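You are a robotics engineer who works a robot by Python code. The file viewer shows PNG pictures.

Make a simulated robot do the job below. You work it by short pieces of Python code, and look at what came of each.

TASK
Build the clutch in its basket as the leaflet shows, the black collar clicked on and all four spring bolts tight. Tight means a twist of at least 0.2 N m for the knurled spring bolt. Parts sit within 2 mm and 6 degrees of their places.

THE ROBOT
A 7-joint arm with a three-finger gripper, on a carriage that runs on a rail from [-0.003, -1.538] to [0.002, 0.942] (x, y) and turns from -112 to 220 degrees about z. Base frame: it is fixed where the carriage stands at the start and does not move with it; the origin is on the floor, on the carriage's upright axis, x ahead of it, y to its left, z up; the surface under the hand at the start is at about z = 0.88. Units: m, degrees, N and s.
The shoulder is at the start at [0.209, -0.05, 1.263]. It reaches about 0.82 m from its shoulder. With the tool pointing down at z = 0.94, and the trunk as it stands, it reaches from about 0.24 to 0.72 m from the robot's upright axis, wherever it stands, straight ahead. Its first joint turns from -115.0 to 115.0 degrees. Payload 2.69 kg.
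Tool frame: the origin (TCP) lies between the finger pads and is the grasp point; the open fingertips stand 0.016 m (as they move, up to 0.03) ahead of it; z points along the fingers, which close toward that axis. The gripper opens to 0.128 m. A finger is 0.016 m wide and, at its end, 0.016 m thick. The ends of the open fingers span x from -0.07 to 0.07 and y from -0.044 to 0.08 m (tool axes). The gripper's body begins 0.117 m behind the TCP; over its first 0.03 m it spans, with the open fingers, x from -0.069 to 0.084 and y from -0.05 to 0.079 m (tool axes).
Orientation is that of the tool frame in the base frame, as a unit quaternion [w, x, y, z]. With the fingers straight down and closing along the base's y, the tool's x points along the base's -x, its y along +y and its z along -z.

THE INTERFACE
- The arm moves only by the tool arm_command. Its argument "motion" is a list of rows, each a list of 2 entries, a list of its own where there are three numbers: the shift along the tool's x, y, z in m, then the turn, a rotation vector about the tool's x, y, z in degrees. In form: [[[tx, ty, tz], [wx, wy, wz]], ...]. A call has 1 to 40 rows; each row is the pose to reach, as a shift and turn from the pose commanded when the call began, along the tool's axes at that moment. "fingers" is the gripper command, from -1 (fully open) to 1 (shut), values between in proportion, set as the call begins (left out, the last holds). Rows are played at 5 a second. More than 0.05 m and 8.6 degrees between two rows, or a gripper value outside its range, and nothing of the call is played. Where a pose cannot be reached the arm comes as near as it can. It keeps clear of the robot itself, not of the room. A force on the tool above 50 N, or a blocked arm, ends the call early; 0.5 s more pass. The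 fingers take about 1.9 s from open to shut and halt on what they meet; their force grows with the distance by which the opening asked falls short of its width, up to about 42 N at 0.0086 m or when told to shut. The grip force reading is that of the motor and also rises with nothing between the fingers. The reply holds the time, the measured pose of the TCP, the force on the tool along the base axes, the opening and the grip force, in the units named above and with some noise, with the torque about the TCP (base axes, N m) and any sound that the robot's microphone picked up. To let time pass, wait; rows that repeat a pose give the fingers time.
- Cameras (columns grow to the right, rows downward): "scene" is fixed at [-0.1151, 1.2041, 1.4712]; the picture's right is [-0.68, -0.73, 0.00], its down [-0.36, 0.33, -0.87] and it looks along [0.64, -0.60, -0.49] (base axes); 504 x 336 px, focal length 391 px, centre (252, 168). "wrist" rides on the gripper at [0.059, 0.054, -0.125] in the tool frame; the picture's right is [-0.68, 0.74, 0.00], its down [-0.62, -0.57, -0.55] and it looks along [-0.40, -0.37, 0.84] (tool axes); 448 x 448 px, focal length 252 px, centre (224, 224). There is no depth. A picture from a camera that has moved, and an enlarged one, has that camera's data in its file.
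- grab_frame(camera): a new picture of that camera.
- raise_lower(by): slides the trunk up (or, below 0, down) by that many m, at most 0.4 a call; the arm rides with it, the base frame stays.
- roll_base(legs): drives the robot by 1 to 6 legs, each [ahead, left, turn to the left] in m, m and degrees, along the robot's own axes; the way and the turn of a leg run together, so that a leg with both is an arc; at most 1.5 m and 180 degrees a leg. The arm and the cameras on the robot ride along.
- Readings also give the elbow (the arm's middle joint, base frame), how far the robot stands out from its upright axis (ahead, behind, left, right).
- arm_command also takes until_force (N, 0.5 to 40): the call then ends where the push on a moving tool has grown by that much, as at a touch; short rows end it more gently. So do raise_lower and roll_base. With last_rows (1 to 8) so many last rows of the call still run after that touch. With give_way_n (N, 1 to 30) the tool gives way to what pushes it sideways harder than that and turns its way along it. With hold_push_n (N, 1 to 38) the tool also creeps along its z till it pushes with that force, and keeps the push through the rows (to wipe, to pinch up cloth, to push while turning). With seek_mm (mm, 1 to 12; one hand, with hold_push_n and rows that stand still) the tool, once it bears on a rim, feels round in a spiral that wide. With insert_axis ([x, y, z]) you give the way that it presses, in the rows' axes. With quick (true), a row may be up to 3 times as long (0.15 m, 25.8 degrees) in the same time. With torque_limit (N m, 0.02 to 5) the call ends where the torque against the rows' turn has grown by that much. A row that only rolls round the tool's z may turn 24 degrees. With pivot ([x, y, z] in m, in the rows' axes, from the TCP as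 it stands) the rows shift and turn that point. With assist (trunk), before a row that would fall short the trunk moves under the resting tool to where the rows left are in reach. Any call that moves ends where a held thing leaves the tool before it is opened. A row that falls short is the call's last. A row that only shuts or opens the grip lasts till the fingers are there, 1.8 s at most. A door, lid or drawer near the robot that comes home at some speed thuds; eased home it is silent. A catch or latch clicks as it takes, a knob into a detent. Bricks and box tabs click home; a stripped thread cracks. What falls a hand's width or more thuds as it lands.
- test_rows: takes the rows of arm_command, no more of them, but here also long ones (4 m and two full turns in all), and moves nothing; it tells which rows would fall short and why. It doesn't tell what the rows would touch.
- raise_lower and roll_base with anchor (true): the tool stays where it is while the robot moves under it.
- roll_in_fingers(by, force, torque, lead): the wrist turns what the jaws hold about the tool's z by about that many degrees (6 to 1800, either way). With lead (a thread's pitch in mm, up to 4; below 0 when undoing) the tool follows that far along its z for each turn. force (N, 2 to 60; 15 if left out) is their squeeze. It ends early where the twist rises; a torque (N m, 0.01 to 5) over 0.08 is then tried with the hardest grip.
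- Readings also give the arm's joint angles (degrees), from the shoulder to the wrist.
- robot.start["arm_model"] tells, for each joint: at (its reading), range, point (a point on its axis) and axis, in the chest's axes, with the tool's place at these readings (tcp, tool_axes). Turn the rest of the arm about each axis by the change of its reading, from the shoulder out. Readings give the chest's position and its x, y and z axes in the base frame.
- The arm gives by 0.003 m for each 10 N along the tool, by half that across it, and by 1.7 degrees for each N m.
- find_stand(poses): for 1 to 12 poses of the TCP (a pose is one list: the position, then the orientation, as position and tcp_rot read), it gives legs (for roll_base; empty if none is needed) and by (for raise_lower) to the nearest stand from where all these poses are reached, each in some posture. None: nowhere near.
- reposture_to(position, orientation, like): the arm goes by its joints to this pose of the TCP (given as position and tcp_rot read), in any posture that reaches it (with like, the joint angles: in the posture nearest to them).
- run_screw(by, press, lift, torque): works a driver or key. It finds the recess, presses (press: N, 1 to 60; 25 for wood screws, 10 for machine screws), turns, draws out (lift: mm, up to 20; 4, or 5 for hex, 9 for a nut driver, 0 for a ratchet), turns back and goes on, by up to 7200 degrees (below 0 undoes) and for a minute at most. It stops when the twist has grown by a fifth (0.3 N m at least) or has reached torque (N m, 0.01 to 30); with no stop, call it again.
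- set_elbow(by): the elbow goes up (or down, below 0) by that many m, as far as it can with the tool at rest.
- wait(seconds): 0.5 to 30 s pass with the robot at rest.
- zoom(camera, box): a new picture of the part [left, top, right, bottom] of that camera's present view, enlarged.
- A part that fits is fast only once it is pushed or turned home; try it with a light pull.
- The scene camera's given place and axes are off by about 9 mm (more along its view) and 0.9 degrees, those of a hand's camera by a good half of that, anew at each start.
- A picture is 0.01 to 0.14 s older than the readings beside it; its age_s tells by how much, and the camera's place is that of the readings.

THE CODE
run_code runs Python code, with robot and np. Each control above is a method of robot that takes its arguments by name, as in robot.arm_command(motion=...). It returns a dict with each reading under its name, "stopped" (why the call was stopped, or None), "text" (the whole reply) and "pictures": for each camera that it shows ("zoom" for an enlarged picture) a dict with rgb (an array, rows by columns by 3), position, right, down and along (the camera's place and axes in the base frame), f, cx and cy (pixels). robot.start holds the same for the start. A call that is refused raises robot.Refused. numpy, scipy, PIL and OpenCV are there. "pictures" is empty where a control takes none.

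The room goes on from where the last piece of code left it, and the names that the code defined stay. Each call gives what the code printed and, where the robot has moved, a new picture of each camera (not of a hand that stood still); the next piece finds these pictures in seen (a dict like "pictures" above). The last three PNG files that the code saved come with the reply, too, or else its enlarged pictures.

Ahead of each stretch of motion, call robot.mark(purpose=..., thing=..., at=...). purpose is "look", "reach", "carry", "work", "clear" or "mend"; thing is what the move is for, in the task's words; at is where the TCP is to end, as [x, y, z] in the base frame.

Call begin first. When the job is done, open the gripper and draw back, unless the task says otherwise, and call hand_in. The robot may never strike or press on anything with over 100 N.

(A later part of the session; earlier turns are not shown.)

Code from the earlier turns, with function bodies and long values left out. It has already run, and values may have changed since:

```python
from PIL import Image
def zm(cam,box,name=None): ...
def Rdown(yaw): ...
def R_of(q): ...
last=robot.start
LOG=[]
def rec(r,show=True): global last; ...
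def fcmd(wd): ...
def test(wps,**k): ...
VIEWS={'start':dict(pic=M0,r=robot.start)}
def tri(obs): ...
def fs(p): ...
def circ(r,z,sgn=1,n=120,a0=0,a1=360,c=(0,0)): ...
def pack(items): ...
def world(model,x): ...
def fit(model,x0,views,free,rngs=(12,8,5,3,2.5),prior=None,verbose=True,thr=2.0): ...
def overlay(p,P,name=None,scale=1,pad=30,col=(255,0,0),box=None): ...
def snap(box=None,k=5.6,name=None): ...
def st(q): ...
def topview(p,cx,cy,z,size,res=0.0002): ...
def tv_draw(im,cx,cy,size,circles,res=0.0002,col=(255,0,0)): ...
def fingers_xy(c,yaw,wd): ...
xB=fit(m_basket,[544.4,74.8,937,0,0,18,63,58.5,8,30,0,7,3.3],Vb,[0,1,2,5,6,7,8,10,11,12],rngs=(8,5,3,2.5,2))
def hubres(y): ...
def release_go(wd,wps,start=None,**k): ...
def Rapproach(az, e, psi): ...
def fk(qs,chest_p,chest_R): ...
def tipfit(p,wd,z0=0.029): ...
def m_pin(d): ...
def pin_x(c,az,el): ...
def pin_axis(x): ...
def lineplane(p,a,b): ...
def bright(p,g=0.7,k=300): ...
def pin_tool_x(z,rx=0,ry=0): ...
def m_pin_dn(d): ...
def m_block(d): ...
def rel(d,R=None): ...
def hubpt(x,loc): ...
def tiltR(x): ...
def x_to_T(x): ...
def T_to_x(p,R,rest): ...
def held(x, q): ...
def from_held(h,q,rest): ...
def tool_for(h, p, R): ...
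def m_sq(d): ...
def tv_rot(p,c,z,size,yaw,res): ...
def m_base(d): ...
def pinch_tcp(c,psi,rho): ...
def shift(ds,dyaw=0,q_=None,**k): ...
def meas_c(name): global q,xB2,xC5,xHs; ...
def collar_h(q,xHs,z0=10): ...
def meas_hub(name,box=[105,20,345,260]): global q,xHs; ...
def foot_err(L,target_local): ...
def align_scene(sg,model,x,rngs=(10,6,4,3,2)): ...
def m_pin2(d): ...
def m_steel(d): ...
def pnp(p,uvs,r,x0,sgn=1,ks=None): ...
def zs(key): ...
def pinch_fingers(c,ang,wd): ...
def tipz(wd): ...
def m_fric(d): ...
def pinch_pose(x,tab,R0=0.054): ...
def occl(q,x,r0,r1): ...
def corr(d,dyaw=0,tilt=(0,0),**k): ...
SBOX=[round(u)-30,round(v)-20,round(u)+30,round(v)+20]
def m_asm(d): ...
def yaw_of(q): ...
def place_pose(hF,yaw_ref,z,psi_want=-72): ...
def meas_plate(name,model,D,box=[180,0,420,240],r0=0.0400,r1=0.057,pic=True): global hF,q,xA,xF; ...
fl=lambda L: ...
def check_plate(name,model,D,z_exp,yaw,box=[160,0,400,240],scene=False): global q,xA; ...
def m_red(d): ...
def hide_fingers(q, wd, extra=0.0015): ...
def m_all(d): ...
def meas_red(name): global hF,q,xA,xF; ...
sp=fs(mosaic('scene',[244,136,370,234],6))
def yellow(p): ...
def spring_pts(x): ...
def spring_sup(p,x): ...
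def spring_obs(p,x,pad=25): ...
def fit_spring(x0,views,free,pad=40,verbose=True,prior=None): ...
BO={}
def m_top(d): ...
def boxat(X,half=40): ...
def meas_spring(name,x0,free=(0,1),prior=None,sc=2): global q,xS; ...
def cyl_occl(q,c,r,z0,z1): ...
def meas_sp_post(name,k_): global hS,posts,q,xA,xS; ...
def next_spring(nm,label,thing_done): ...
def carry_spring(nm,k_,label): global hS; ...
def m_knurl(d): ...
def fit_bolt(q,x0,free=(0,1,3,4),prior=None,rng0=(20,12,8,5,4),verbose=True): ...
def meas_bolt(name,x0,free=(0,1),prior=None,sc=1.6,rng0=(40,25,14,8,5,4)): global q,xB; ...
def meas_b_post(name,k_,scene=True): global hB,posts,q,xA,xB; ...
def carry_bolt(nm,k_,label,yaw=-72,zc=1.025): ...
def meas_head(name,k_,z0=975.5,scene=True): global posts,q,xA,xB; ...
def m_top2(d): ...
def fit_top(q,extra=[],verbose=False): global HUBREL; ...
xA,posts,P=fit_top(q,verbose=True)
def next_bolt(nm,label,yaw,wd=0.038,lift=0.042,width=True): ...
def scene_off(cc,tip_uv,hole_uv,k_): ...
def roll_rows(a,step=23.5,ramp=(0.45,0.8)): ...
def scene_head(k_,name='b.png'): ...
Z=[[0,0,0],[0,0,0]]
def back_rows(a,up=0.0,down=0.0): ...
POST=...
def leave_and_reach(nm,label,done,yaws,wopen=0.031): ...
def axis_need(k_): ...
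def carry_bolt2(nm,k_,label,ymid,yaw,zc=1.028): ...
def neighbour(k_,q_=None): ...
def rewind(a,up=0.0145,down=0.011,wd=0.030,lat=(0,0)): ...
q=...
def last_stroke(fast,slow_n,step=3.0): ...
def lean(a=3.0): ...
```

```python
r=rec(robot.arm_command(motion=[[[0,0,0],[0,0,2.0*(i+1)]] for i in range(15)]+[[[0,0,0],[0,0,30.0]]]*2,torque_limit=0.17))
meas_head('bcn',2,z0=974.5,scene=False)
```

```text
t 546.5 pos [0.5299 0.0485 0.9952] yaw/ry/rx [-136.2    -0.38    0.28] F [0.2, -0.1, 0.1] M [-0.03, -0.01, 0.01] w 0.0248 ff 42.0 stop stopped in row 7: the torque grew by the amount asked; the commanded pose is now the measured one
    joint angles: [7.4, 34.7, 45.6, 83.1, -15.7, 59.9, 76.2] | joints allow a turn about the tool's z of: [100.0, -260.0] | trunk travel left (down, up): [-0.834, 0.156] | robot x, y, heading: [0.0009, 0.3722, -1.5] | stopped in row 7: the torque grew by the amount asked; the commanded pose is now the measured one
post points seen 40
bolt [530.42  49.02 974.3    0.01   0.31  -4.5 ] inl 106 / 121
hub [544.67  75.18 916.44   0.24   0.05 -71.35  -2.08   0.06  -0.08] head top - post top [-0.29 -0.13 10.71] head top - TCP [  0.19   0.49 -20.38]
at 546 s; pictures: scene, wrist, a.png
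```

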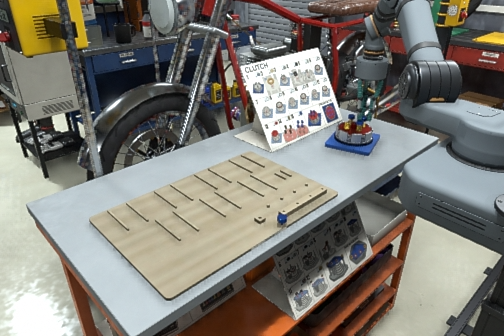

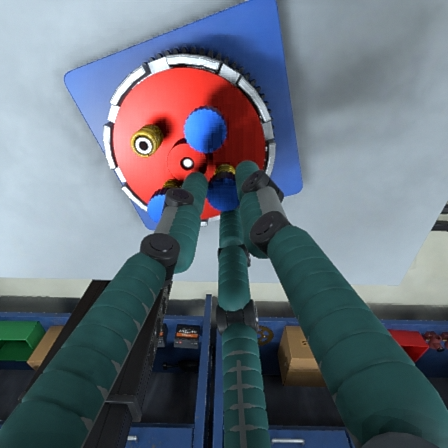

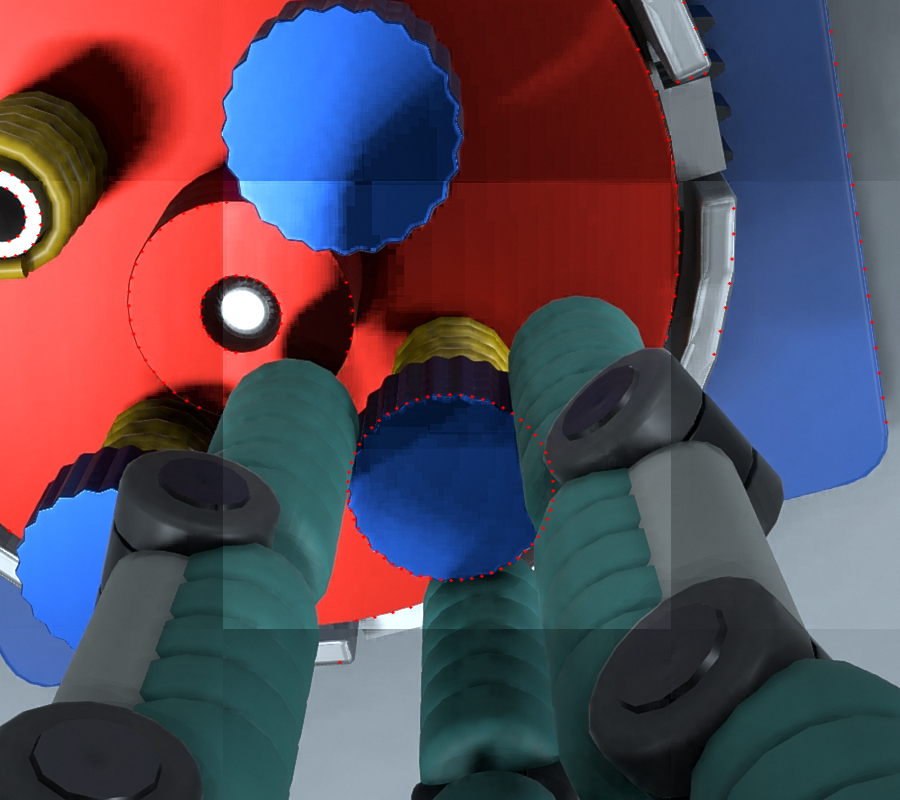

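```python
DONE=[1,2,3]; print(np.array(posts).round(1))
p0,R0=st(q); Pt=np.r_[posts[1][:2]*1e-3,p0[2]-0.001]; Rp=Rdown(-101)
robot.mark(purpose='reach',thing='spring bolt 1',at=Pt.tolist())
wps=[(p0+[0,0,0.019],R0),(Pt+[0,0,0.02],Rp),(Pt+[0,0,0.014],Rp)]
release_go(0.031,wps,start=(p0,R0),v=0.06,w=40,blend=0.005,hold=1)
meas_head('b1r',1,z0=974.5)
```

```text
[[558.6 100.6 963.8]
 [518.9  88.8 963.8]
 [530.7  49.2 963.6]
 [570.4  61.  963.6]]
t 549.0 pos [0.5189 0.0874 1.0065] yaw/ry/rx [-101.03    0.07    0.09] F [0.5, 0.2, 0.3] M [0.01, 0.03, -0.03] w 0.0303 ff 0.0 stop None
    joint angles: [6.8, 32.5, 38.2, 95.1, -14.3, 54.4, 45.8] | joints allow a turn about the tool's z of: [140.0, -230.0] | trunk travel left (down, up): [-0.834, 0.156] | robot x, y, heading: [0.0009, 0.3722, -1.5]
post points seen 40
bolt [519.09  88.39 975.84   0.2   -0.14  -2.93] inl 202 / 221
hub [545.1   75.03 916.01   0.08  -0.02 -71.23  -2.61   0.23  -0.24] head top - post top [-0.2  -0.4  12.58] head top - TCP [ -0.29   0.61 -31.12]
at 549 s; pictures: scene, wrist, a.png, b.png
```

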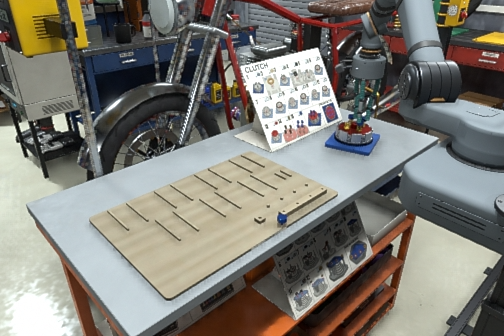

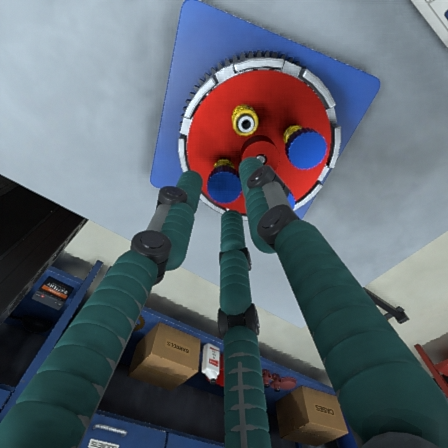

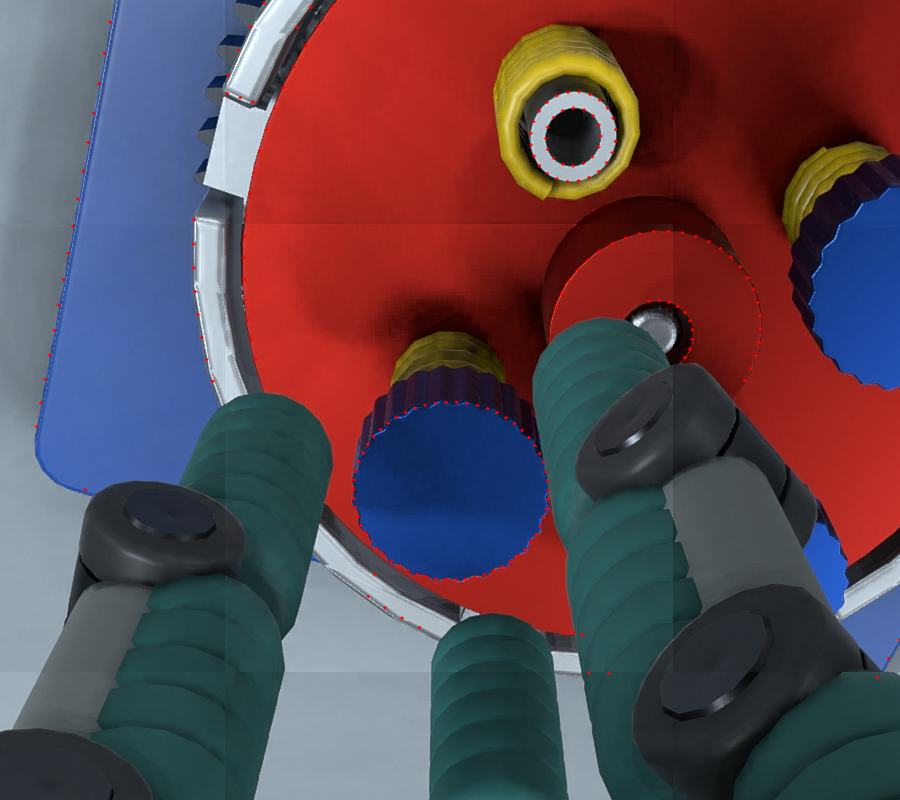

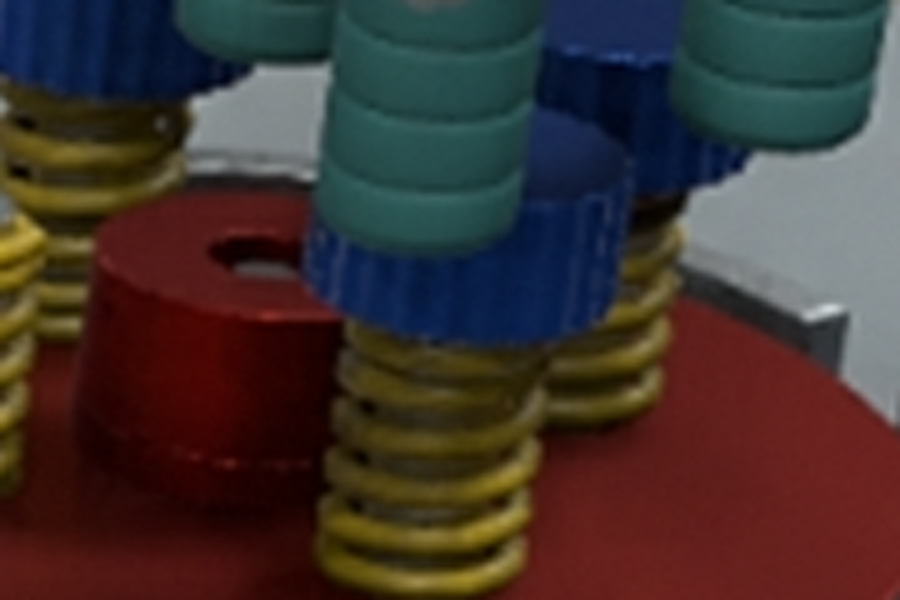

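```python
shift([(0,0.2,-12.3)],v=0.04,hold=0,until_force=4)
robot.mark(purpose='work',thing='spring bolt 1',at=last['position'])
r=rec(robot.arm_command(motion=[Z]+[[[0,0,0],[0,0,2.0*(i+1)]] for i in range(18)]+[[[0,0,0],[0,0,36.0]]]*2,fingers=fcmd(0.014),torque_limit=0.42))
meas_head('b1s',1,z0=975.5)
```

```text
t 550.2 pos [0.5199 0.0885 0.9954] yaw/ry/rx [-101.12    0.07    0.09] F [0.3, 0.1, 0.0] M [-0.01, 0.01, 0.01] w 0.0303 ff 0.1 stop None
    joint angles: [6.4, 32.8, 39.6, 95.6, -13.6, 52.2, 46.6] | joints allow a turn about the tool's z of: [130.0, -230.0] | trunk travel left (down, up): [-0.834, 0.156] | robot x, y, heading: [0.0009, 0.3722, -1.5]
t 552.3 pos [0.5193 0.0882 0.9958] yaw/ry/rx [-105.53    0.02   -0.16] F [-0.7, -0.8, 1.0] M [-0.03, -0.03, -0.06] w 0.0248 ff 42.2 stop stopped in row 5: the torque grew by the amount asked; the commanded pose is now the measured one
    joint angles: [5.8, 33.6, 39.7, 95.4, -13.8, 52.2, 50.8] | joints allow a turn about the tool's z of: [130.0, -240.0] | trunk travel left (down, up): [-0.834, 0.156] | robot x, y, heading: [0.0009, 0.3722, -1.5] | stopped in row 5: the torque grew by the amount asked; the commanded pose is now the measured one
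post points seen 40
bolt [519.12  88.91 975.91   0.07  -0.03  11.8 ] inl 101 / 120
hub [544.88  75.31 915.78   0.1    0.02 -71.29  -2.88   0.2   -0.21] head top - post top [-0.08 -0.34 12.86] head top - TCP [ -0.08   0.29 -19.5 ]
at 552 s; pictures: scene, wrist, a.png, b.png
```

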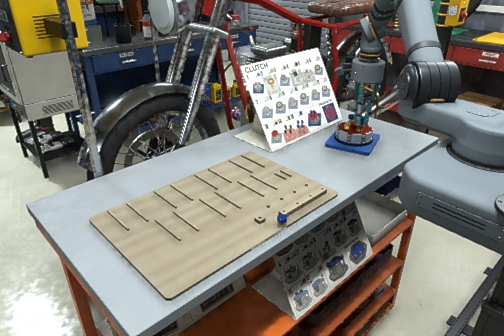

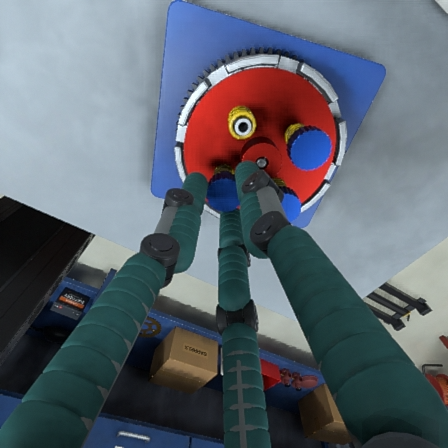

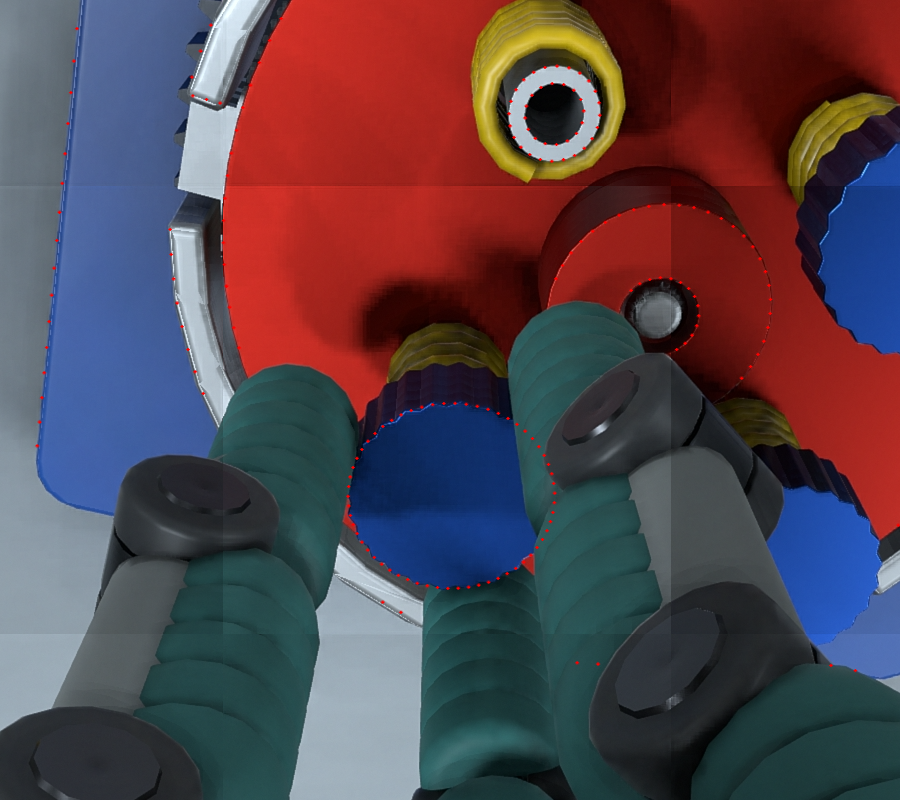

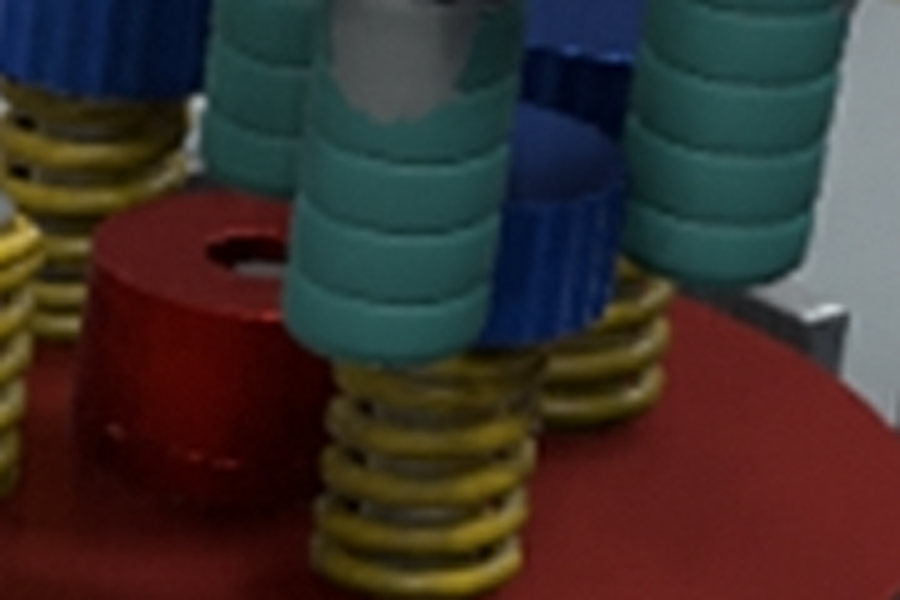

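```python
p=VIEWS['pass1']
ims=[]
for pp,z_ in ((p,0.901),(sp,0.901)):
    im=topview(pp,0.385,0.61,z_,0.12,res=0.0002); im=im['rgb'] if isinstance(im,dict) else im
    ims.append(tv_draw(im,0.385,0.61,0.12,fingers_xy(BO['d'][:2]*1e-3,0,0.038)+[(0.385,0.6206,0.012)],res=0.0002))
Image.fromarray(np.hstack(ims)).save('a.png')
# rack top from two views of its end hole
X,e=tri([(sp,549/1.5,741/1.5),(p,162/0.6,168/0.6)]); print(X,e)
Ph=np.r_[BO['d'][:2]*1e-3,0.9556]
print(test([(np.array([0.5,0.2,1.02]),Rdown(-80)),(np.array([0.40,0.58,1.015]),Rdown(-5)),(Ph,Rdown(0)),(Ph-[0,0,0.025],Rdown(0))]))
```

```text
[0.4063 0.5914 0.9035] [array([-1.5,  0.1]), array([-0.4,  3.1])]
every row is in reach
at 552 s; pictures: scene, wrist, a.png
```

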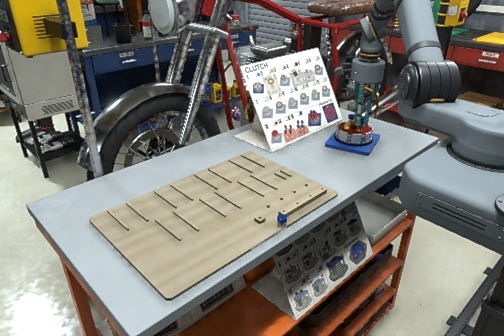

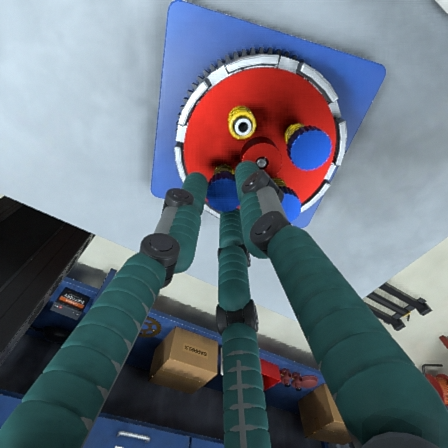

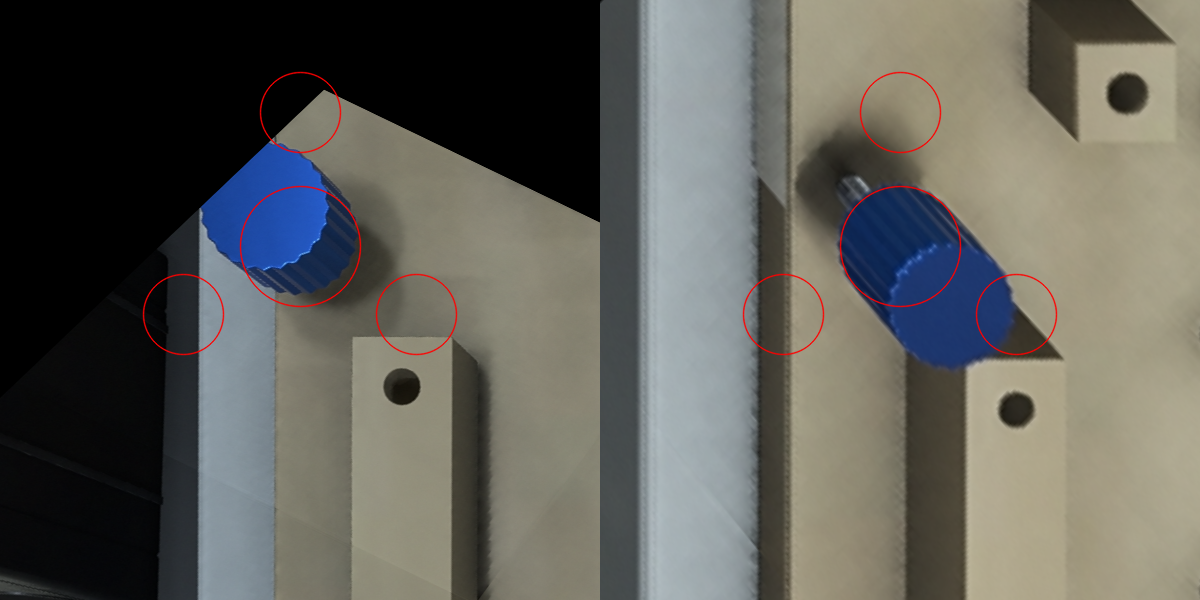

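```python
BO['d'][:2]=[384.6,621.4]
leave_and_reach('d','spring bolt 4','spring bolt 1',(-40,27,40))
sg=fs(zm('scene',SBOX)); VIEWS['s3heads']=sg
```

```text
t 553.7 pos [0.5178 0.0882 1.0168] yaw/ry/rx [-105.11   -0.07   -0.09] F [-0.6, -0.8, 0.5] M [0.01, -0.01, 0.02] w 0.0304 ff 0.3 stop None
    joint angles: [6.5, 32.7, 37.0, 94.4, -15.1, 56.6, 49.4] | joints allow a turn about the tool's z of: [130.0, -230.0] | trunk travel left (down, up): [-0.834, 0.156] | robot x, y, heading: [0.0009, 0.3722, -1.5]
t 558.3 pos [0.3844 0.6233 0.9561] yaw/ry/rx [39.99 -0.15 -0.07] F [-0.8, 0.4, 0.2] M [-0.01, -0.01, -0.01] w 0.0374 ff 0.1 stop None
    joint angles: [-40.8, 2.2, 28.0, 138.8, -4.3, 15.2, -6.2] | joints allow a turn about the tool's z of: [200.0, -180.0] | trunk travel left (down, up): [-0.834, 0.156] | robot x, y, heading: [0.0009, 0.3722, -1.5]
bolt [385.26 621.56 912.1    0.     0.    -0.26] inl 146 / 267
bolt top - TCP [  0.82  -1.52 -44.06]
meas-cmd [-0.2  1.7  0.6]
at 558 s; pictures: scene, wrist, a.png, b.png
```

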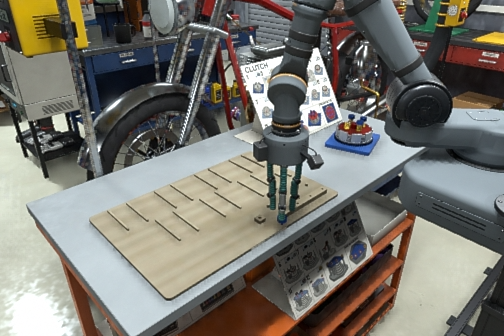

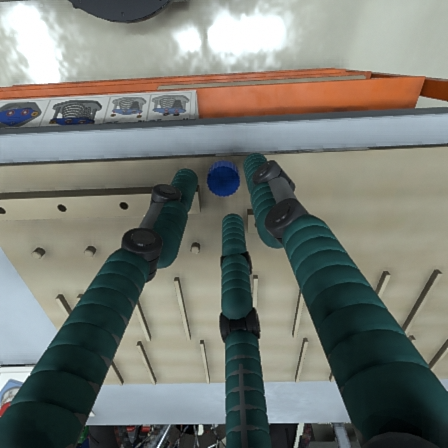

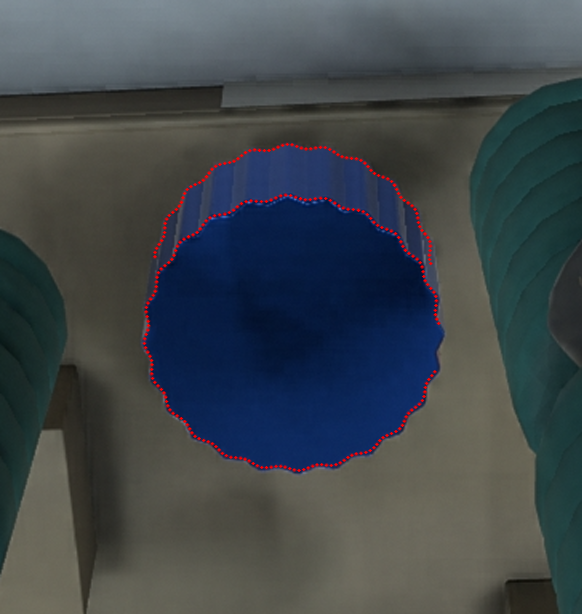

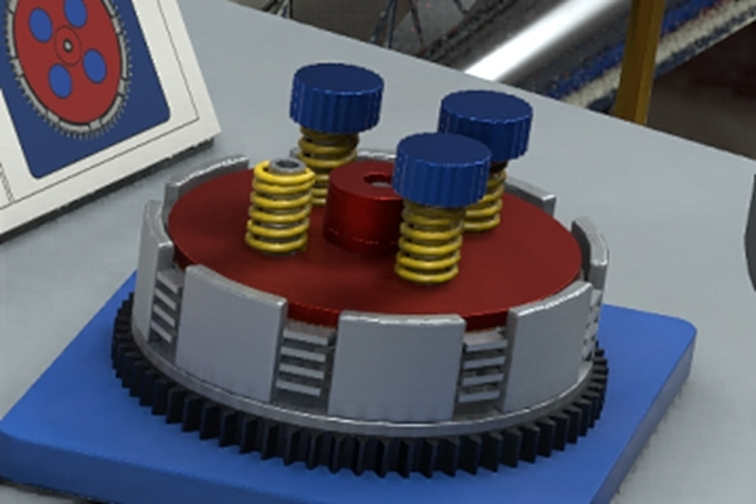

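```python
def heads_scene(sg,ks,name='b.png'):
    def m_heads(d):
        it=[]
        for j,k_ in enumerate(ks):
            a=np.radians(90*k_); c=(0.02928*np.cos(a),0.02928*np.sin(a))
            it+=[circ(0.0122,d[j]*1e-3,1,60,c=c)+(0,),circ(0.0122,(d[j]-11.6)*1e-3,1,60,c=c)+(1,)]
        it+=[circ(0.0554,-0.0239,1,120)+(0,),circ(0.0136,-0.0069,1,40)+(0,)]
        for k_ in range(4):
            if k_ not in ks: a=np.radians(90*k_); c=(0.02928*np.cos(a),0.02928*np.sin(a)); it+=[circ(0.00493,0,1,30,c=c)+(0,),circ(0.00318,0,-1,30,c=c)+(0,)]
        return pack(it)
    vs=[cyl_occl(sg,POST[k_][:2]*1e-3,0.0112,0.9645,0.974) for k_ in ks]+[cyl_occl(sg,POST[k_][:2]*1e-3,0.009,0.941,0.961) for k_ in range(4)]
    sg['vis']=lambda P,uv: np.all([v(P,uv)|False for v in vs],axis=0)|(P[:,2]>0.9735)&np.all([v(P+[0,0,0.0006],uv) for v in vs],axis=0)
    x=fit(m_heads,np.r_[544.2,74.8,963.5,0,0,61.2,[11.3]*len(ks)],[sg],[0,1,2,5]+list(range(6,6+len(ks))),rngs=(8,5,3,2),prior={1:(74.8,0.2)})
    P,T,N,M=world(m_heads,x); face=((np.array(sg['position'])-P)*N).sum(1)>0; overlay(sg,P[sg['vis'](P,None)&((M==0)|face)],name,scale=3.5,pad=20); del sg['vis']; return x
xh=heads_scene(VIEWS['s3heads'],[1,2,3])
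```

```text
fit [544.14  74.81 963.32   0.     0.    61.67  12.99  11.39  11.41] 
 +- [0.13 0.2  0.11 0.   0.   0.15 0.09 0.1  0.09] n [416] inl 345 med 0.36
at 558 s; pictures: b.png
```

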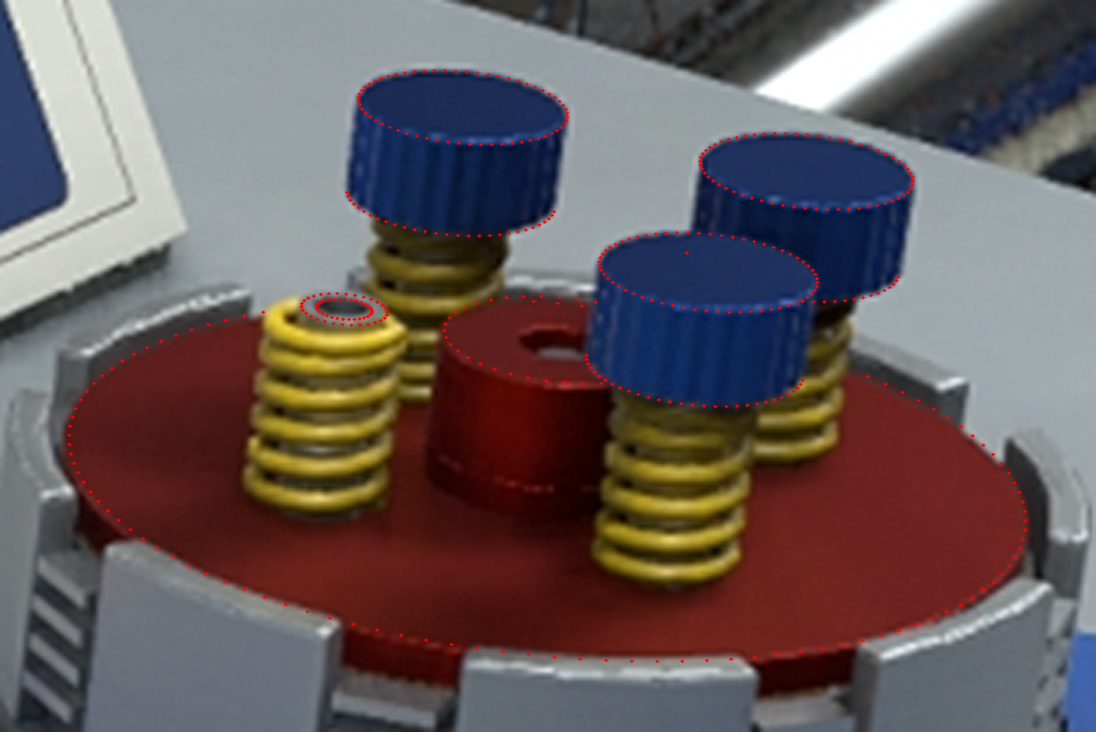

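```python
import inspect
rec(last)
```

```text
t 558.3 pos [0.3844 0.6233 0.9561] yaw/ry/rx [39.99 -0.15 -0.07] F [-0.8, 0.4, 0.2] M [-0.01, -0.01, -0.01] w 0.0374 ff 0.1 stop None
    joint angles: [-40.8, 2.2, 28.0, 138.8, -4.3, 15.2, -6.2] | joints allow a turn about the tool's z of: [200.0, -180.0] | trunk travel left (down, up): [-0.834, 0.156] | robot x, y, heading: [0.0009, 0.3722, -1.5]
at 558 s; pictures: none, as the robot has not moved
```

```python
print(len(LOG))
for i,r in enumerate(LOG):
    if r.get('time') is not None and r['time']>365 and r.get('position') is not None:
        R=R_of(r['tcp_rot']); e=(R*Rdown(0).inv()).as_euler('zyx',degrees=True)
        extra=[l for l in r['text'].split('\n') if l.split(':')[0] not in ('time','position','tcp_rot','contact_force','moment','width','finger_force','elbow','stands out','chest position','chest axes','joint angles','joints')]
        print(i,round(r['time'],1),(np.array(r['position'])*1e3).round(1),e.round(1),np.round(r['contact_force'],1),np.round(r['moment'],2),r['width'],r['finger_force'],(' | '.join(extra))[:260])
```

```text
0.2  -0.2] [ 0.5 -0.4  2.7] [0.04 0.02 0.04] 0.0248 13.9 joints allow a turn about the tool's z of: [10.0, -350.0] | trunk travel left (down, up): [-0.835, 0.155] | robot x, y, heading: [0.0009, 0.3722, -1.5]
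168 459.2 [570.5  58.1 993.7] [100.3   0.1  -0.1] [ 0.   0.  -0.5] [-0.03  0.02  0.05] 0.0305 0.1 joints allow a turn about the tool's z of: [340.0, -30.0] | trunk travel left (down, up): [-0.835, 0.155] | robot x, y, heading: [0.0009, 0.3722, -1.5]
169 467.9 [570.3  59.2 993.9] [149.   -0.    0.1] [1.1 0.9 0.6] [ 0.01  0.01 -0.04] 0.0248 16.8 joints allow a turn about the tool's z of: [30.0, -340.0] | trunk travel left (down, up): [-0.835, 0.155] | robot x, y, heading: [0.0009, 0.3722, -1.5] | stopped in row 31: the torque grew by the amount asked; the commanded pose is now the measured one
170 473.9 [569.3  58.7 993.1] [123.    0.    0.2] [-2.6  1.  -0.5] [-0.02 -0.02  0.09] 0.0248 39.4 joints allow a turn about the tool's z of: [0.0, -360.0] | trunk travel left (down, up): [-0.835, 0.155] | robot x, y, heading: [0.0009, 0.3722, -1.5]
171 477.3 [569.6  60.6 993.7] [-107.1    0.2   -0.1] [ 0.5  0.3 -0.1] [-0.01 -0.01  0.02] 0.0303 0.1 joints allow a turn about the tool's z of: [130.0, -230.0] | trunk travel left (down, up): [-0.835, 0.155] | robot x, y, heading: [0.0009, 0.3722, -1.5]
172 486.7 [570.1  59.8 993.3] [142.3   0.2  -0.3] [-1.3  0.1 -0.1] [ 0.06 -0.03  0.01] 0.0246 41.1 joints allow a turn about the tool's z of: [20.0, -340.0] | trunk travel left (down, up): [-0.835, 0.155] | robot x, y, heading: [0.0009, 0.3722, -1.5] | stopped in row 39: the torque grew by the amount asked; the commanded pose is now the measured one
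173 489.8 [570.5  60.4 993.1] [139.9   0.   -0.1] [-1.4 -0.3 -3.3] [-0.03 -0.07  0.36] 0.0246 41.6 mean force: [-0.81, 0.37, -0.43] | joints allow a turn about the tool's z of: [20.0, -350.0] | trunk travel left (down, up): [-0.835, 0.155] | robot x, y, heading: [0.0009, 0.3722, -1.5]
174 491.7 [ 570.    61.3 1016.3] [139.4   0.1  -0.2] [-0.8 -0.9 -0.3] [-0.03  0.01  0.02] 0.0312 0.0 joints allow a turn about the tool's z of: [20.0, -350.0] | trunk travel left (down, up): [-0.835, 0.155] | robot x, y, heading: [0.0009, 0.3722, -1.5]
175 496.3 [641.3 431.9 954.4] [-70.2   0.2  -0.3] [-0.3  0.2  0. ] [ 0.01  0.   -0.02] 0.0373 0.1 joints allow a turn about the tool's z of: [130.0, -240.0] | trunk travel left (down, up): [-0.835, 0.155] | robot x, y, heading: [0.0009, 0.3722, -1.5]
176 497.4 [638.1 434.  929.5] [-70.4   0.2  -0.3] [0.1 0.7 0.2] [-0.02 -0.01 -0.01] 0.0373 0.0 joints allow a turn about the tool's z of: [130.0, -240.0] | trunk travel left (down, up): [-0.835, 0.155] | robot x, y, heading: [0.0009, 0.3722, -1.5]
177 498.4 [638.4 433.6 929.8] [-70.4   0.1  -0.2] [-0.3 -0.1  0.1] [0.   0.02 0.  ] 0.0241 34.1 mean force: [-0.01, -0.05, 0.41] | joints allow a turn about the tool's z of: [130.0, -240.0] | trunk travel left (down, up): [-0.835, 0.155] | robot x, y, heading: [0.0009, 0.3722, -1.5]
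178 504.3 [ 530.3   48.5 1009.8] [108.   -0.4   0.3] [0.2 0.3 0.2] [-0.01  0.    0.02] 0.0241 33.5 joints allow a turn about the tool's z of: [350.0, -10.0] | trunk travel left (down, up): [-0.835, 0.155] | robot x, y, heading: [0.0009, 0.3722, -1.5]
179 506.6 [531.   47.6 993.5] [108.2  -0.4   0.4] [-1.1  1.4  1.1] [0.04 0.02 0.03] 0.0241 33.9 joints allow a turn about the tool's z of: [350.0, -10.0] | trunk travel left (down, up): [-0.834, 0.156] | robot x, y, heading: [0.0009, 0.3722, -1.5] | stopped in row 9: the force on the tool changed by as much as was asked; the commanded pose now lies on th
180 511.2 [530.9  47.4 993.5] [-167.9   -0.1    0.5] [-1.1  1.8  4.1] [0.06 0.06 0.04] 0.0241 33.8 joints allow a turn about the tool's z of: [70.0, -290.0] | trunk travel left (down, up): [-0.834, 0.156] | robot x, y, heading: [0.0009, 0.3722, -1.5]
181 515.5 [529.6  47.7 995.2] [110.   -0.2   0.4] [-0.8  0.   0.6] [ 0.01 -0.02 -0.02] 0.0306 0.1 joints allow a turn about the tool's z of: [350.0, -10.0] | trunk travel left (down, up): [-0.834, 0.156] | robot x, y, heading: [0.0009, 0.3722, -1.5]
182 519.9 [530.2  47.7 995. ] [-167.9   -0.6    0.1] [-0.9 -1.7  2.1] [-0.2   0.16  0.  ] 0.0249 32.5 joints allow a turn about the tool's z of: [70.0, -290.0] | trunk travel left (down, up): [-0.834, 0.156] | robot x, y, heading: [0.0009, 0.3722, -1.5]
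183 524.1 [528.9  49.8 995.6] [110.4  -0.3   0.2] [-0.6 -0.2  0.3] [0.01 0.03 0.03] 0.0296 0.1 joints allow a turn about the tool's z of: [350.0, -10.0] | trunk travel left (down, up): [-0.834, 0.156] | robot x, y, heading: [0.0009, 0.3722, -1.5]
184 528.3 [530.   47.9 994.8] [-167.8   -0.1    0.1] [-0.3  0.   3. ] [-0.05 -0.06  0.02] 0.0246 29.7 joints allow a turn about the tool's z of: [70.0, -290.0] | trunk travel left (down, up): [-0.834, 0.156] | robot x, y, heading: [0.0009, 0.3722, -1.5]
185 532.6 [529.2  47.4 994.9] [112.3  -0.2   0.5] [-0.3  0.7 -0.6] [-0.04 -0.03  0.01] 0.0297 0.1 joints allow a turn about the tool's z of: [350.0, -10.0] | trunk travel left (down, up): [-0.834, 0.156] | robot x, y, heading: [0.0009, 0.3722, -1.5]
186 539.4 [529.8  48.7 995.3] [-119.5   -0.4    0.2] [-0.3 -0.6  0. ] [-0.01 -0.02  0.  ] 0.0242 41.1 joints allow a turn about the tool's z of: [120.0, -240.0] | trunk travel left (down, up): [-0.834, 0.156] | robot x, y, heading: [0.0009, 0.3722, -1.5] | stopped in row 23: the torque grew by the amount asked; the commanded pose is now the measured one
187 541.4 [529.5  48.8 995.2] [-121.8   -0.5    0.1] [-0.3  0.1  3.3] [ 0.01 -0.02  0.25] 0.0242 41.3 mean force: [-0.22, -0.31, 2.53] | joints allow a turn about the tool's z of: [120.0, -250.0] | trunk travel left (down, up): [-0.834, 0.156] | robot x, y, heading: [0.0009, 0.3722, -1.5]
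188 543.5 [529.6  48.8 995.2] [-125.7   -0.3    0.2] [-1.6  1.3  1.9] [0.01 0.02 0.26] 0.0242 40.9 mean force: [-1.44, 0.32, 2.8] | joints allow a turn about the tool's z of: [110.0, -250.0] | trunk travel left (down, up): [-0.834, 0.156] | robot x, y, heading: [0.0009, 0.3722, -1.5]
189 546.5 [529.9  48.5 995.2] [-136.2   -0.4    0.3] [ 0.2 -0.1  0.1] [-0.03 -0.01  0.01] 0.0248 42.0 joints allow a turn about the tool's z of: [100.0, -260.0] | trunk travel left (down, up): [-0.834, 0.156] | robot x, y, heading: [0.0009, 0.3722, -1.5] | stopped in row 7: the torque grew by the amount asked; the commanded pose is now the measured one
190 549.0 [ 518.9   87.4 1006.5] [-101.     0.1    0.1] [0.5 0.2 0.3] [ 0.01  0.03 -0.03] 0.0303 0.0 joints allow a turn about the tool's z of: [140.0, -230.0] | trunk travel left (down, up): [-0.834, 0.156] | robot x, y, heading: [0.0009, 0.3722, -1.5]
191 550.2 [519.9  88.5 995.4] [-101.1    0.1    0.1] [0.3 0.1 0. ] [-0.01  0.01  0.01] 0.0303 0.1 joints allow a turn about the tool's z of: [130.0, -230.0] | trunk travel left (down, up): [-0.834, 0.156] | robot x, y, heading: [0.0009, 0.3722, -1.5]
192 552.3 [519.3  88.2 995.8] [-105.5    0.    -0.2] [-0.7 -0.8  1. ] [-0.03 -0.03 -0.06] 0.0248 42.2 joints allow a turn about the tool's z of: [130.0, -240.0] | trunk travel left (down, up): [-0.834, 0.156] | robot x, y, heading: [0.0009, 0.3722, -1.5] | stopped in row 5: the torque grew by the amount asked; the commanded pose is now the measured one
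193 553.7 [ 517.8   88.2 1016.8] [-105.1   -0.1   -0.1] [-0.6 -0.8  0.5] [ 0.01 -0.01  0.02] 0.0304 0.3 joints allow a turn about the tool's z of: [130.0, -230.0] | trunk travel left (down, up): [-0.834, 0.156] | robot x, y, heading: [0.0009, 0.3722, -1.5]
194 558.3 [384.4 623.3 956.1] [40.  -0.1 -0.1] [-0.8  0.4  0.2] [-0.01 -0.01 -0.01] 0.0374 0.1 joints allow a turn about the tool's z of: [200.0, -180.0] | trunk travel left (down, up): [-0.834, 0.156] | robot x, y, heading: [0.0009, 0.3722, -1.5]
195 558.3 [384.4 623.3 956.1] [40.  -0.1 -0.1] [-0.8  0.4  0.2] [-0.01 -0.01 -0.01] 0.0374 0.1 joints allow a turn about the tool's z of: [200.0, -180.0] | trunk travel left (down, up): [-0.834, 0.156] | robot x, y, heading: [0.0009, 0.3722, -1.5]
at 558 s; pictures: none, as the robot has not moved
```

```python
def plog(a,b):
  for i,r in enumerate(LOG):
    if a<=i<b and r.get('time') is not None and r.get('position') is not None:
        R=R_of(r['tcp_rot']); e=(R*Rdown(0).inv()).as_euler('zyx',degrees=True)
        extra=[l for l in r['text'].split('\n') if l.split(':')[0] not in ('time','position','tcp_rot','contact_force','moment','width','finger_force','elbow','stands out','chest position','chest axes','joint angles','joints',"joints allow a turn about the tool's z of",'trunk travel left (down, up)','robot x, y, heading')]
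        print(i,round(r['time'],1),(np.array(r['position'])*1e3).round(1),e.round(1),np.round(r['contact_force'],1),np.round(r['moment'],2),r['width'],r['finger_force'],(' | '.join(extra))[:330])
plog(138,170)
```

```text
138 304.0 [566.  374.5 924.1] [-72.2   0.1  -0.2] [ 0.2 -0.5 -0.9] [ 0.06 -0.01  0.02] 0.0295 0.1 
139 305.0 [566.  374.5 923.9] [-72.2   0.1  -0.2] [-0.9  0.2  0.2] [-0.03 -0.04  0.  ] 0.0169 21.6 mean force: [0.0, 0.09, -0.12]
140 308.2 [ 567.6   62.1 1008.3] [-72.2   0.   -0. ] [-0.1 -0.4  0.3] [ 0.   -0.02 -0.02] 0.0169 20.8 
141 309.5 [ 572.6   62.1 1006.5] [-72.2   0.1  -0.1] [ 0.1 -1.1  0.6] [-0.01  0.03 -0.02] 0.0169 21.0 stopped in row 4: the force on the tool changed by as much as was asked; the commanded pose now lies on the row's line, as far along as the tool got
142 311.5 [571.6  60.2 985.9] [-72.2   0.   -0. ] [ 0.5  1.  -0.4] [0.06 0.01 0.  ] 0.0169 21.5 
143 312.8 [ 570.7   59.5 1007.2] [-72.2   0.   -0. ] [ 0.5 -0.5 -0.9] [-0.01  0.    0.02] 0.0249 0.0 
144 316.8 [463.7 635.2 961.6] [-71.8   0.2   0.1] [ 0.   0.  -0.2] [-0.01  0.03  0.03] 0.0296 0.0 
145 318.6 [467.  636.1 932. ] [-71.8   0.2   0.1] [-0.4  0.1 -0.4] [ 0.01 -0.01 -0.04] 0.0302 0.1 
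146 319.7 [466.9 635.9 932.1] [-71.8   0.2   0.1] [-0.1  0.  -0.4] [-0.03  0.   -0.01] 0.0166 23.7 mean force: [0.02, 0.19, -0.16]
147 323.9 [ 557.8  102.7 1012.6] [-72.   -0.3  -0.1] [-0.2 -0.2 -0.9] [0.03 0.01 0.01] 0.0166 24.1 
148 326.0 [556.6 100.7 988.3] [-72.   -0.3  -0.1] [ 0.7 -0.7  0. ] [0.01 0.   0.01] 0.0166 23.8 
149 327.3 [ 556.8  101.8 1010.3] [-72.   -0.3  -0.1] [ 0.7 -0.4  0. ] [0.   0.   0.01] 0.0248 0.1 
150 329.7 [485.9 288.8 948.3] [-72.    0.2  -0.1] [-0.1 -0.3  0.1] [-0.03  0.05  0.01] 0.0374 0.1 
151 331.1 [488.9 290.2 920.5] [-72.    0.2  -0.1] [0.2 0.4 0.4] [ 0.    0.02 -0.01] 0.0374 0.1 
152 331.8 [485.7 292.6 921.6] [-72.    0.2  -0.1] [ 0.4 -0.1 -0.3] [-0.02 -0.01  0.  ] 0.0374 0.0 
153 332.8 [485.7 292.6 921.6] [-72.    0.2  -0.1] [0.3 0.6 0.3] [ 0.02 -0.02  0.  ] 0.0242 36.3 mean force: [0.05, 0.1, -0.12]
154 335.3 [ 517.7   87.4 1008.3] [-72.   -0.    0.4] [-1.5  0.2 -1.2] [0.   0.   0.02] 0.0242 35.7 
155 337.1 [ 518.1   87.5 1001.1] [-72.2  -0.1   0.3] [ 0.8 -0.5 -0.8] [ 0.   -0.04  0.01] 0.0242 36.2 stopped in row 6: the force on the tool changed by as much as was asked; the commanded pose now lies on the row's line, as far along as the tool got
156 352.8 [517.2  88.9 994.9] [-73.2  -0.5  -0.8] [ 0.9 -1.1 -0.2] [0.02 0.07 0.06] 0.0242 35.6 mean force: [-1.3, 0.56, 4.45] | the tool went since the first touch: [-0.0008, 0.0016, -0.0003] | stopped in row 2: it sank and bears again, or is held from two sides; the commanded pose is now the measured one
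157 427.1 [518.7  88.  990.4] [-57.5  -0.5  -0.5] [-0.3  1.1 -0.8] [0.01 0.02 0.02] 0.0374 0.1 mean force: [-0.03, -0.49, 0.06] | fingers rolled: 1110.0 | strokes: 9 | stopped: the twist at the wrist rose to the torque asked for
158 430.2 [637.4 318.6 946.5] [-30.    0.   -0.1] [ 0.5  0.1 -0.1] [ 0.    0.   -0.02] 0.0374 0.0 
159 431.3 [637.5 320.3 923.9] [-30.    0.1  -0.1] [-0.8 -0.1 -0.4] [ 0.    0.02 -0.01] 0.0374 0.0 
160 432.3 [637.4 320.4 923.9] [-30.    0.   -0.1] [-0.1  0.1 -0.1] [ 0.01 -0.02 -0.03] 0.0245 34.0 mean force: [-0.02, -0.07, -0.11]
161 437.3 [ 571.3   60.5 1009.1] [99.7  0.1  0.2] [ 0.2 -0.1 -0.8] [-0.01 -0.01  0.  ] 0.0247 34.4 
162 438.9 [ 569.7   60.  1004.5] [99.7  0.1  0.2] [1.8 0.1 0.3] [ 0.03 -0.02 -0.03] 0.0247 34.2 stopped in row 6: the force on the tool changed by as much as was asked; the commanded pose now lies on the row's line, as far along as the tool got
163 440.4 [ 570.4   60.7 1004. ] [99.7  0.1  0.2] [0.  0.6 0.3] [0.01 0.01 0.01] 0.0247 33.7 stopped in row 5: the force on the tool changed by as much as was asked; the commanded pose now lies on the row's line, as far along as the tool got
164 442.1 [570.2  60.3 995.1] [99.5  0.2  0.1] [ 0.7 -0.2  6.3] [-0.08  0.12  0.02] 0.0247 34.5 mean force: [0.44, 0.18, 3.42]
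165 445.9 [569.9  59.6 994.3] [135.    0.   -0.1] [-0.3  0.2  0.9] [-0.1  -0.03  0.02] 0.0247 34.4 
166 450.2 [570.  60. 993.] [100.    0.    0.2] [-0.7 -0.2  0.3] [ 0.    0.03 -0.04] 0.0304 0.1 
167 454.9 [570.6  59.3 991.2] [134.6   0.2  -0.2] [ 0.5 -0.4  2.7] [0.04 0.02 0.04] 0.0248 13.9 
168 459.2 [570.5  58.1 993.7] [100.3   0.1  -0.1] [ 0.   0.  -0.5] [-0.03  0.02  0.05] 0.0305 0.1 
169 467.9 [570.3  59.2 993.9] [149.   -0.    0.1] [1.1 0.9 0.6] [ 0.01  0.01 -0.04] 0.0248 16.8 stopped in row 31: the torque grew by the amount asked; the commanded pose is now the measured one
at 558 s; pictures: none, as the robot has not moved
```

```python
robot.mark(purpose='reach',thing='spring bolt 4',at=(q['pt']+[0.0007,-0.001,-0.0253]).tolist())
shift([(0.7,-1.0,-10),(0.7,-1.0,-25.3)],v=0.05,blend=0.01,hold=1)
meas_bolt('bdb',xB)
```

```text
t 559.6 pos [0.3856 0.6213 0.9318] yaw/ry/rx [39.88 -0.11  0.04] F [-0.5, 0.6, 0.5] M [0.02, -0.02, -0.02] w 0.0374 ff 0.0 stop None
    joint angles: [-40.8, 2.5, 33.6, 138.8, -2.6, 8.7, -4.9] | joints allow a turn about the tool's z of: [200.0, -180.0] | trunk travel left (down, up): [-0.834, 0.156] | robot x, y, heading: [0.0009, 0.3722, -1.5]
bolt [384.43 621.1  912.1    0.     0.    -0.53] inl 133 / 227
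bolt top - TCP [ -0.95  -0.7  -19.27]
at 560 s; pictures: scene, wrist, a.png
```

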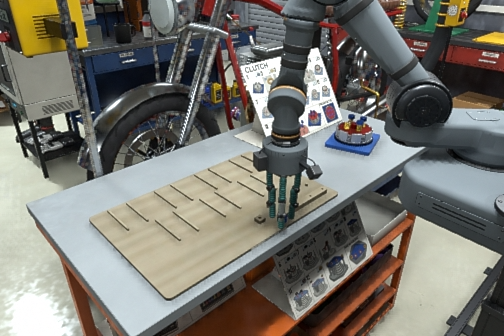

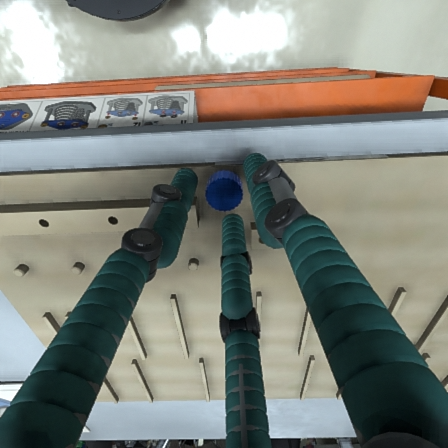

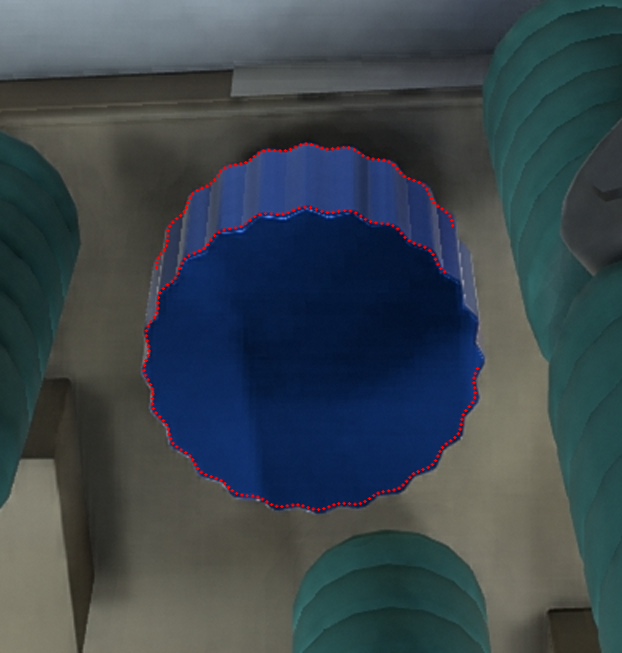

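```python
l=q['Rt'].T@np.array([-0.6,-0.45,-0.5])*1e-3
rec(robot.arm_command(motion=[[l.tolist(),[0,0,0]]]*2,fingers=fcmd(0.015)))
q=snap()
meas_bolt('bdc',np.r_[q['pt'][:2]*1e3,xB[2:]],free=(0,1,3,4),rng0=(12,8,5,4))
hB=held(xB,q); print(hB[0]*1e3, np.degrees(hB[1][:2,2]))
```

```text
t 560.8 pos [0.385  0.6215 0.9302] yaw/ry/rx [39.88 -0.07  0.15] F [-0.4, 0.0, 0.2] M [0.01, 0.03, -0.04] w 0.0253 ff 38.0 stop None
    joint angles: [-40.7, 2.5, 33.7, 139.1, -2.3, 8.3, -5.0] | joints allow a turn about the tool's z of: [200.0, -180.0] | trunk travel left (down, up): [-0.834, 0.156] | robot x, y, heading: [0.0009, 0.3722, -1.5]
bolt [384.11 620.93 912.1   -0.57  -0.96  12.27] inl 111 / 121
bolt top - TCP [ -0.45  -0.36 -17.54]
[ 0.5985  0.0132 17.5413] [0.3009 1.0355]
at 561 s; pictures: scene, wrist, a.png
```

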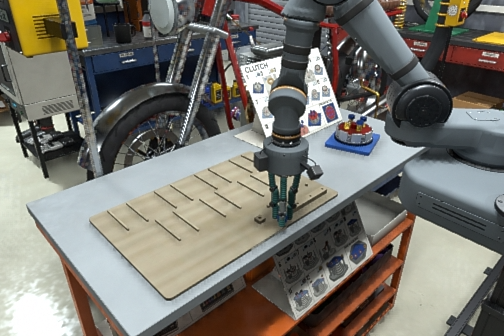

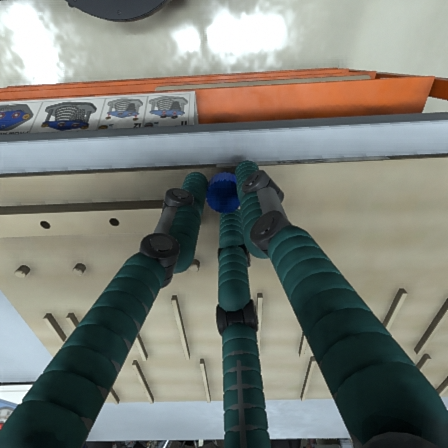

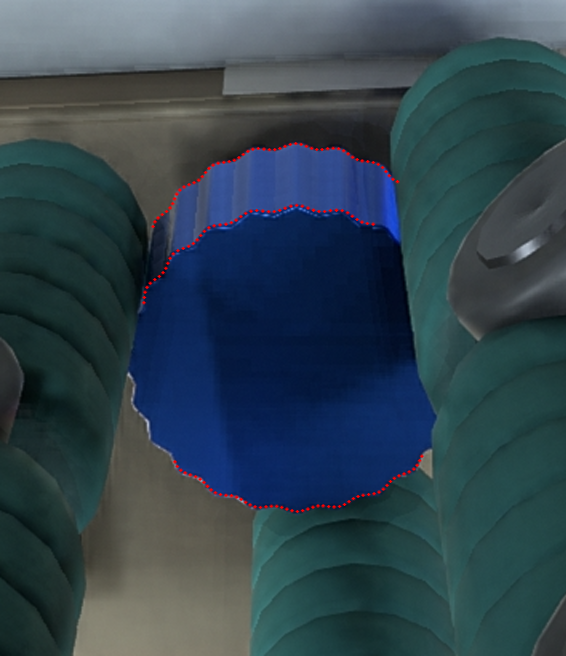

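```python
carry_bolt2('d',0,'spring bolt 4',45,50)
```

```text
t 565.0 pos [0.5596 0.0987 1.0105] yaw/ry/rx [50.16  0.   -0.  ] F [-0.2, 0.5, -0.3] M [0.02, -0.02, -0.05] w 0.0245 ff 38.4 stop None
    joint angles: [24.4, 3.6, 40.1, 90.3, -15.5, 57.9, -95.1] | joints allow a turn about the tool's z of: [290.0, -80.0] | trunk travel left (down, up): [-0.834, 0.156] | robot x, y, heading: [0.0009, 0.3722, -1.5]
bolt [559.59  97.94 993.61  -0.33  -0.55   7.12] inl 103 / 110
post points seen 3
hub [543.75  73.61 917.41  -0.2   -0.15 -71.22  -3.21   0.01  -0.  ] post - bolt tip [-1.8   1.47 -6.41] tip in tool [ 0.35 -0.43 40.14]
post - tool axis [-1.69  0.93] TCP over post 46.6
meas-cmd [ 0.9 -1.6  2.1]
at 565 s; pictures: scene, wrist, a.png, b.png
```

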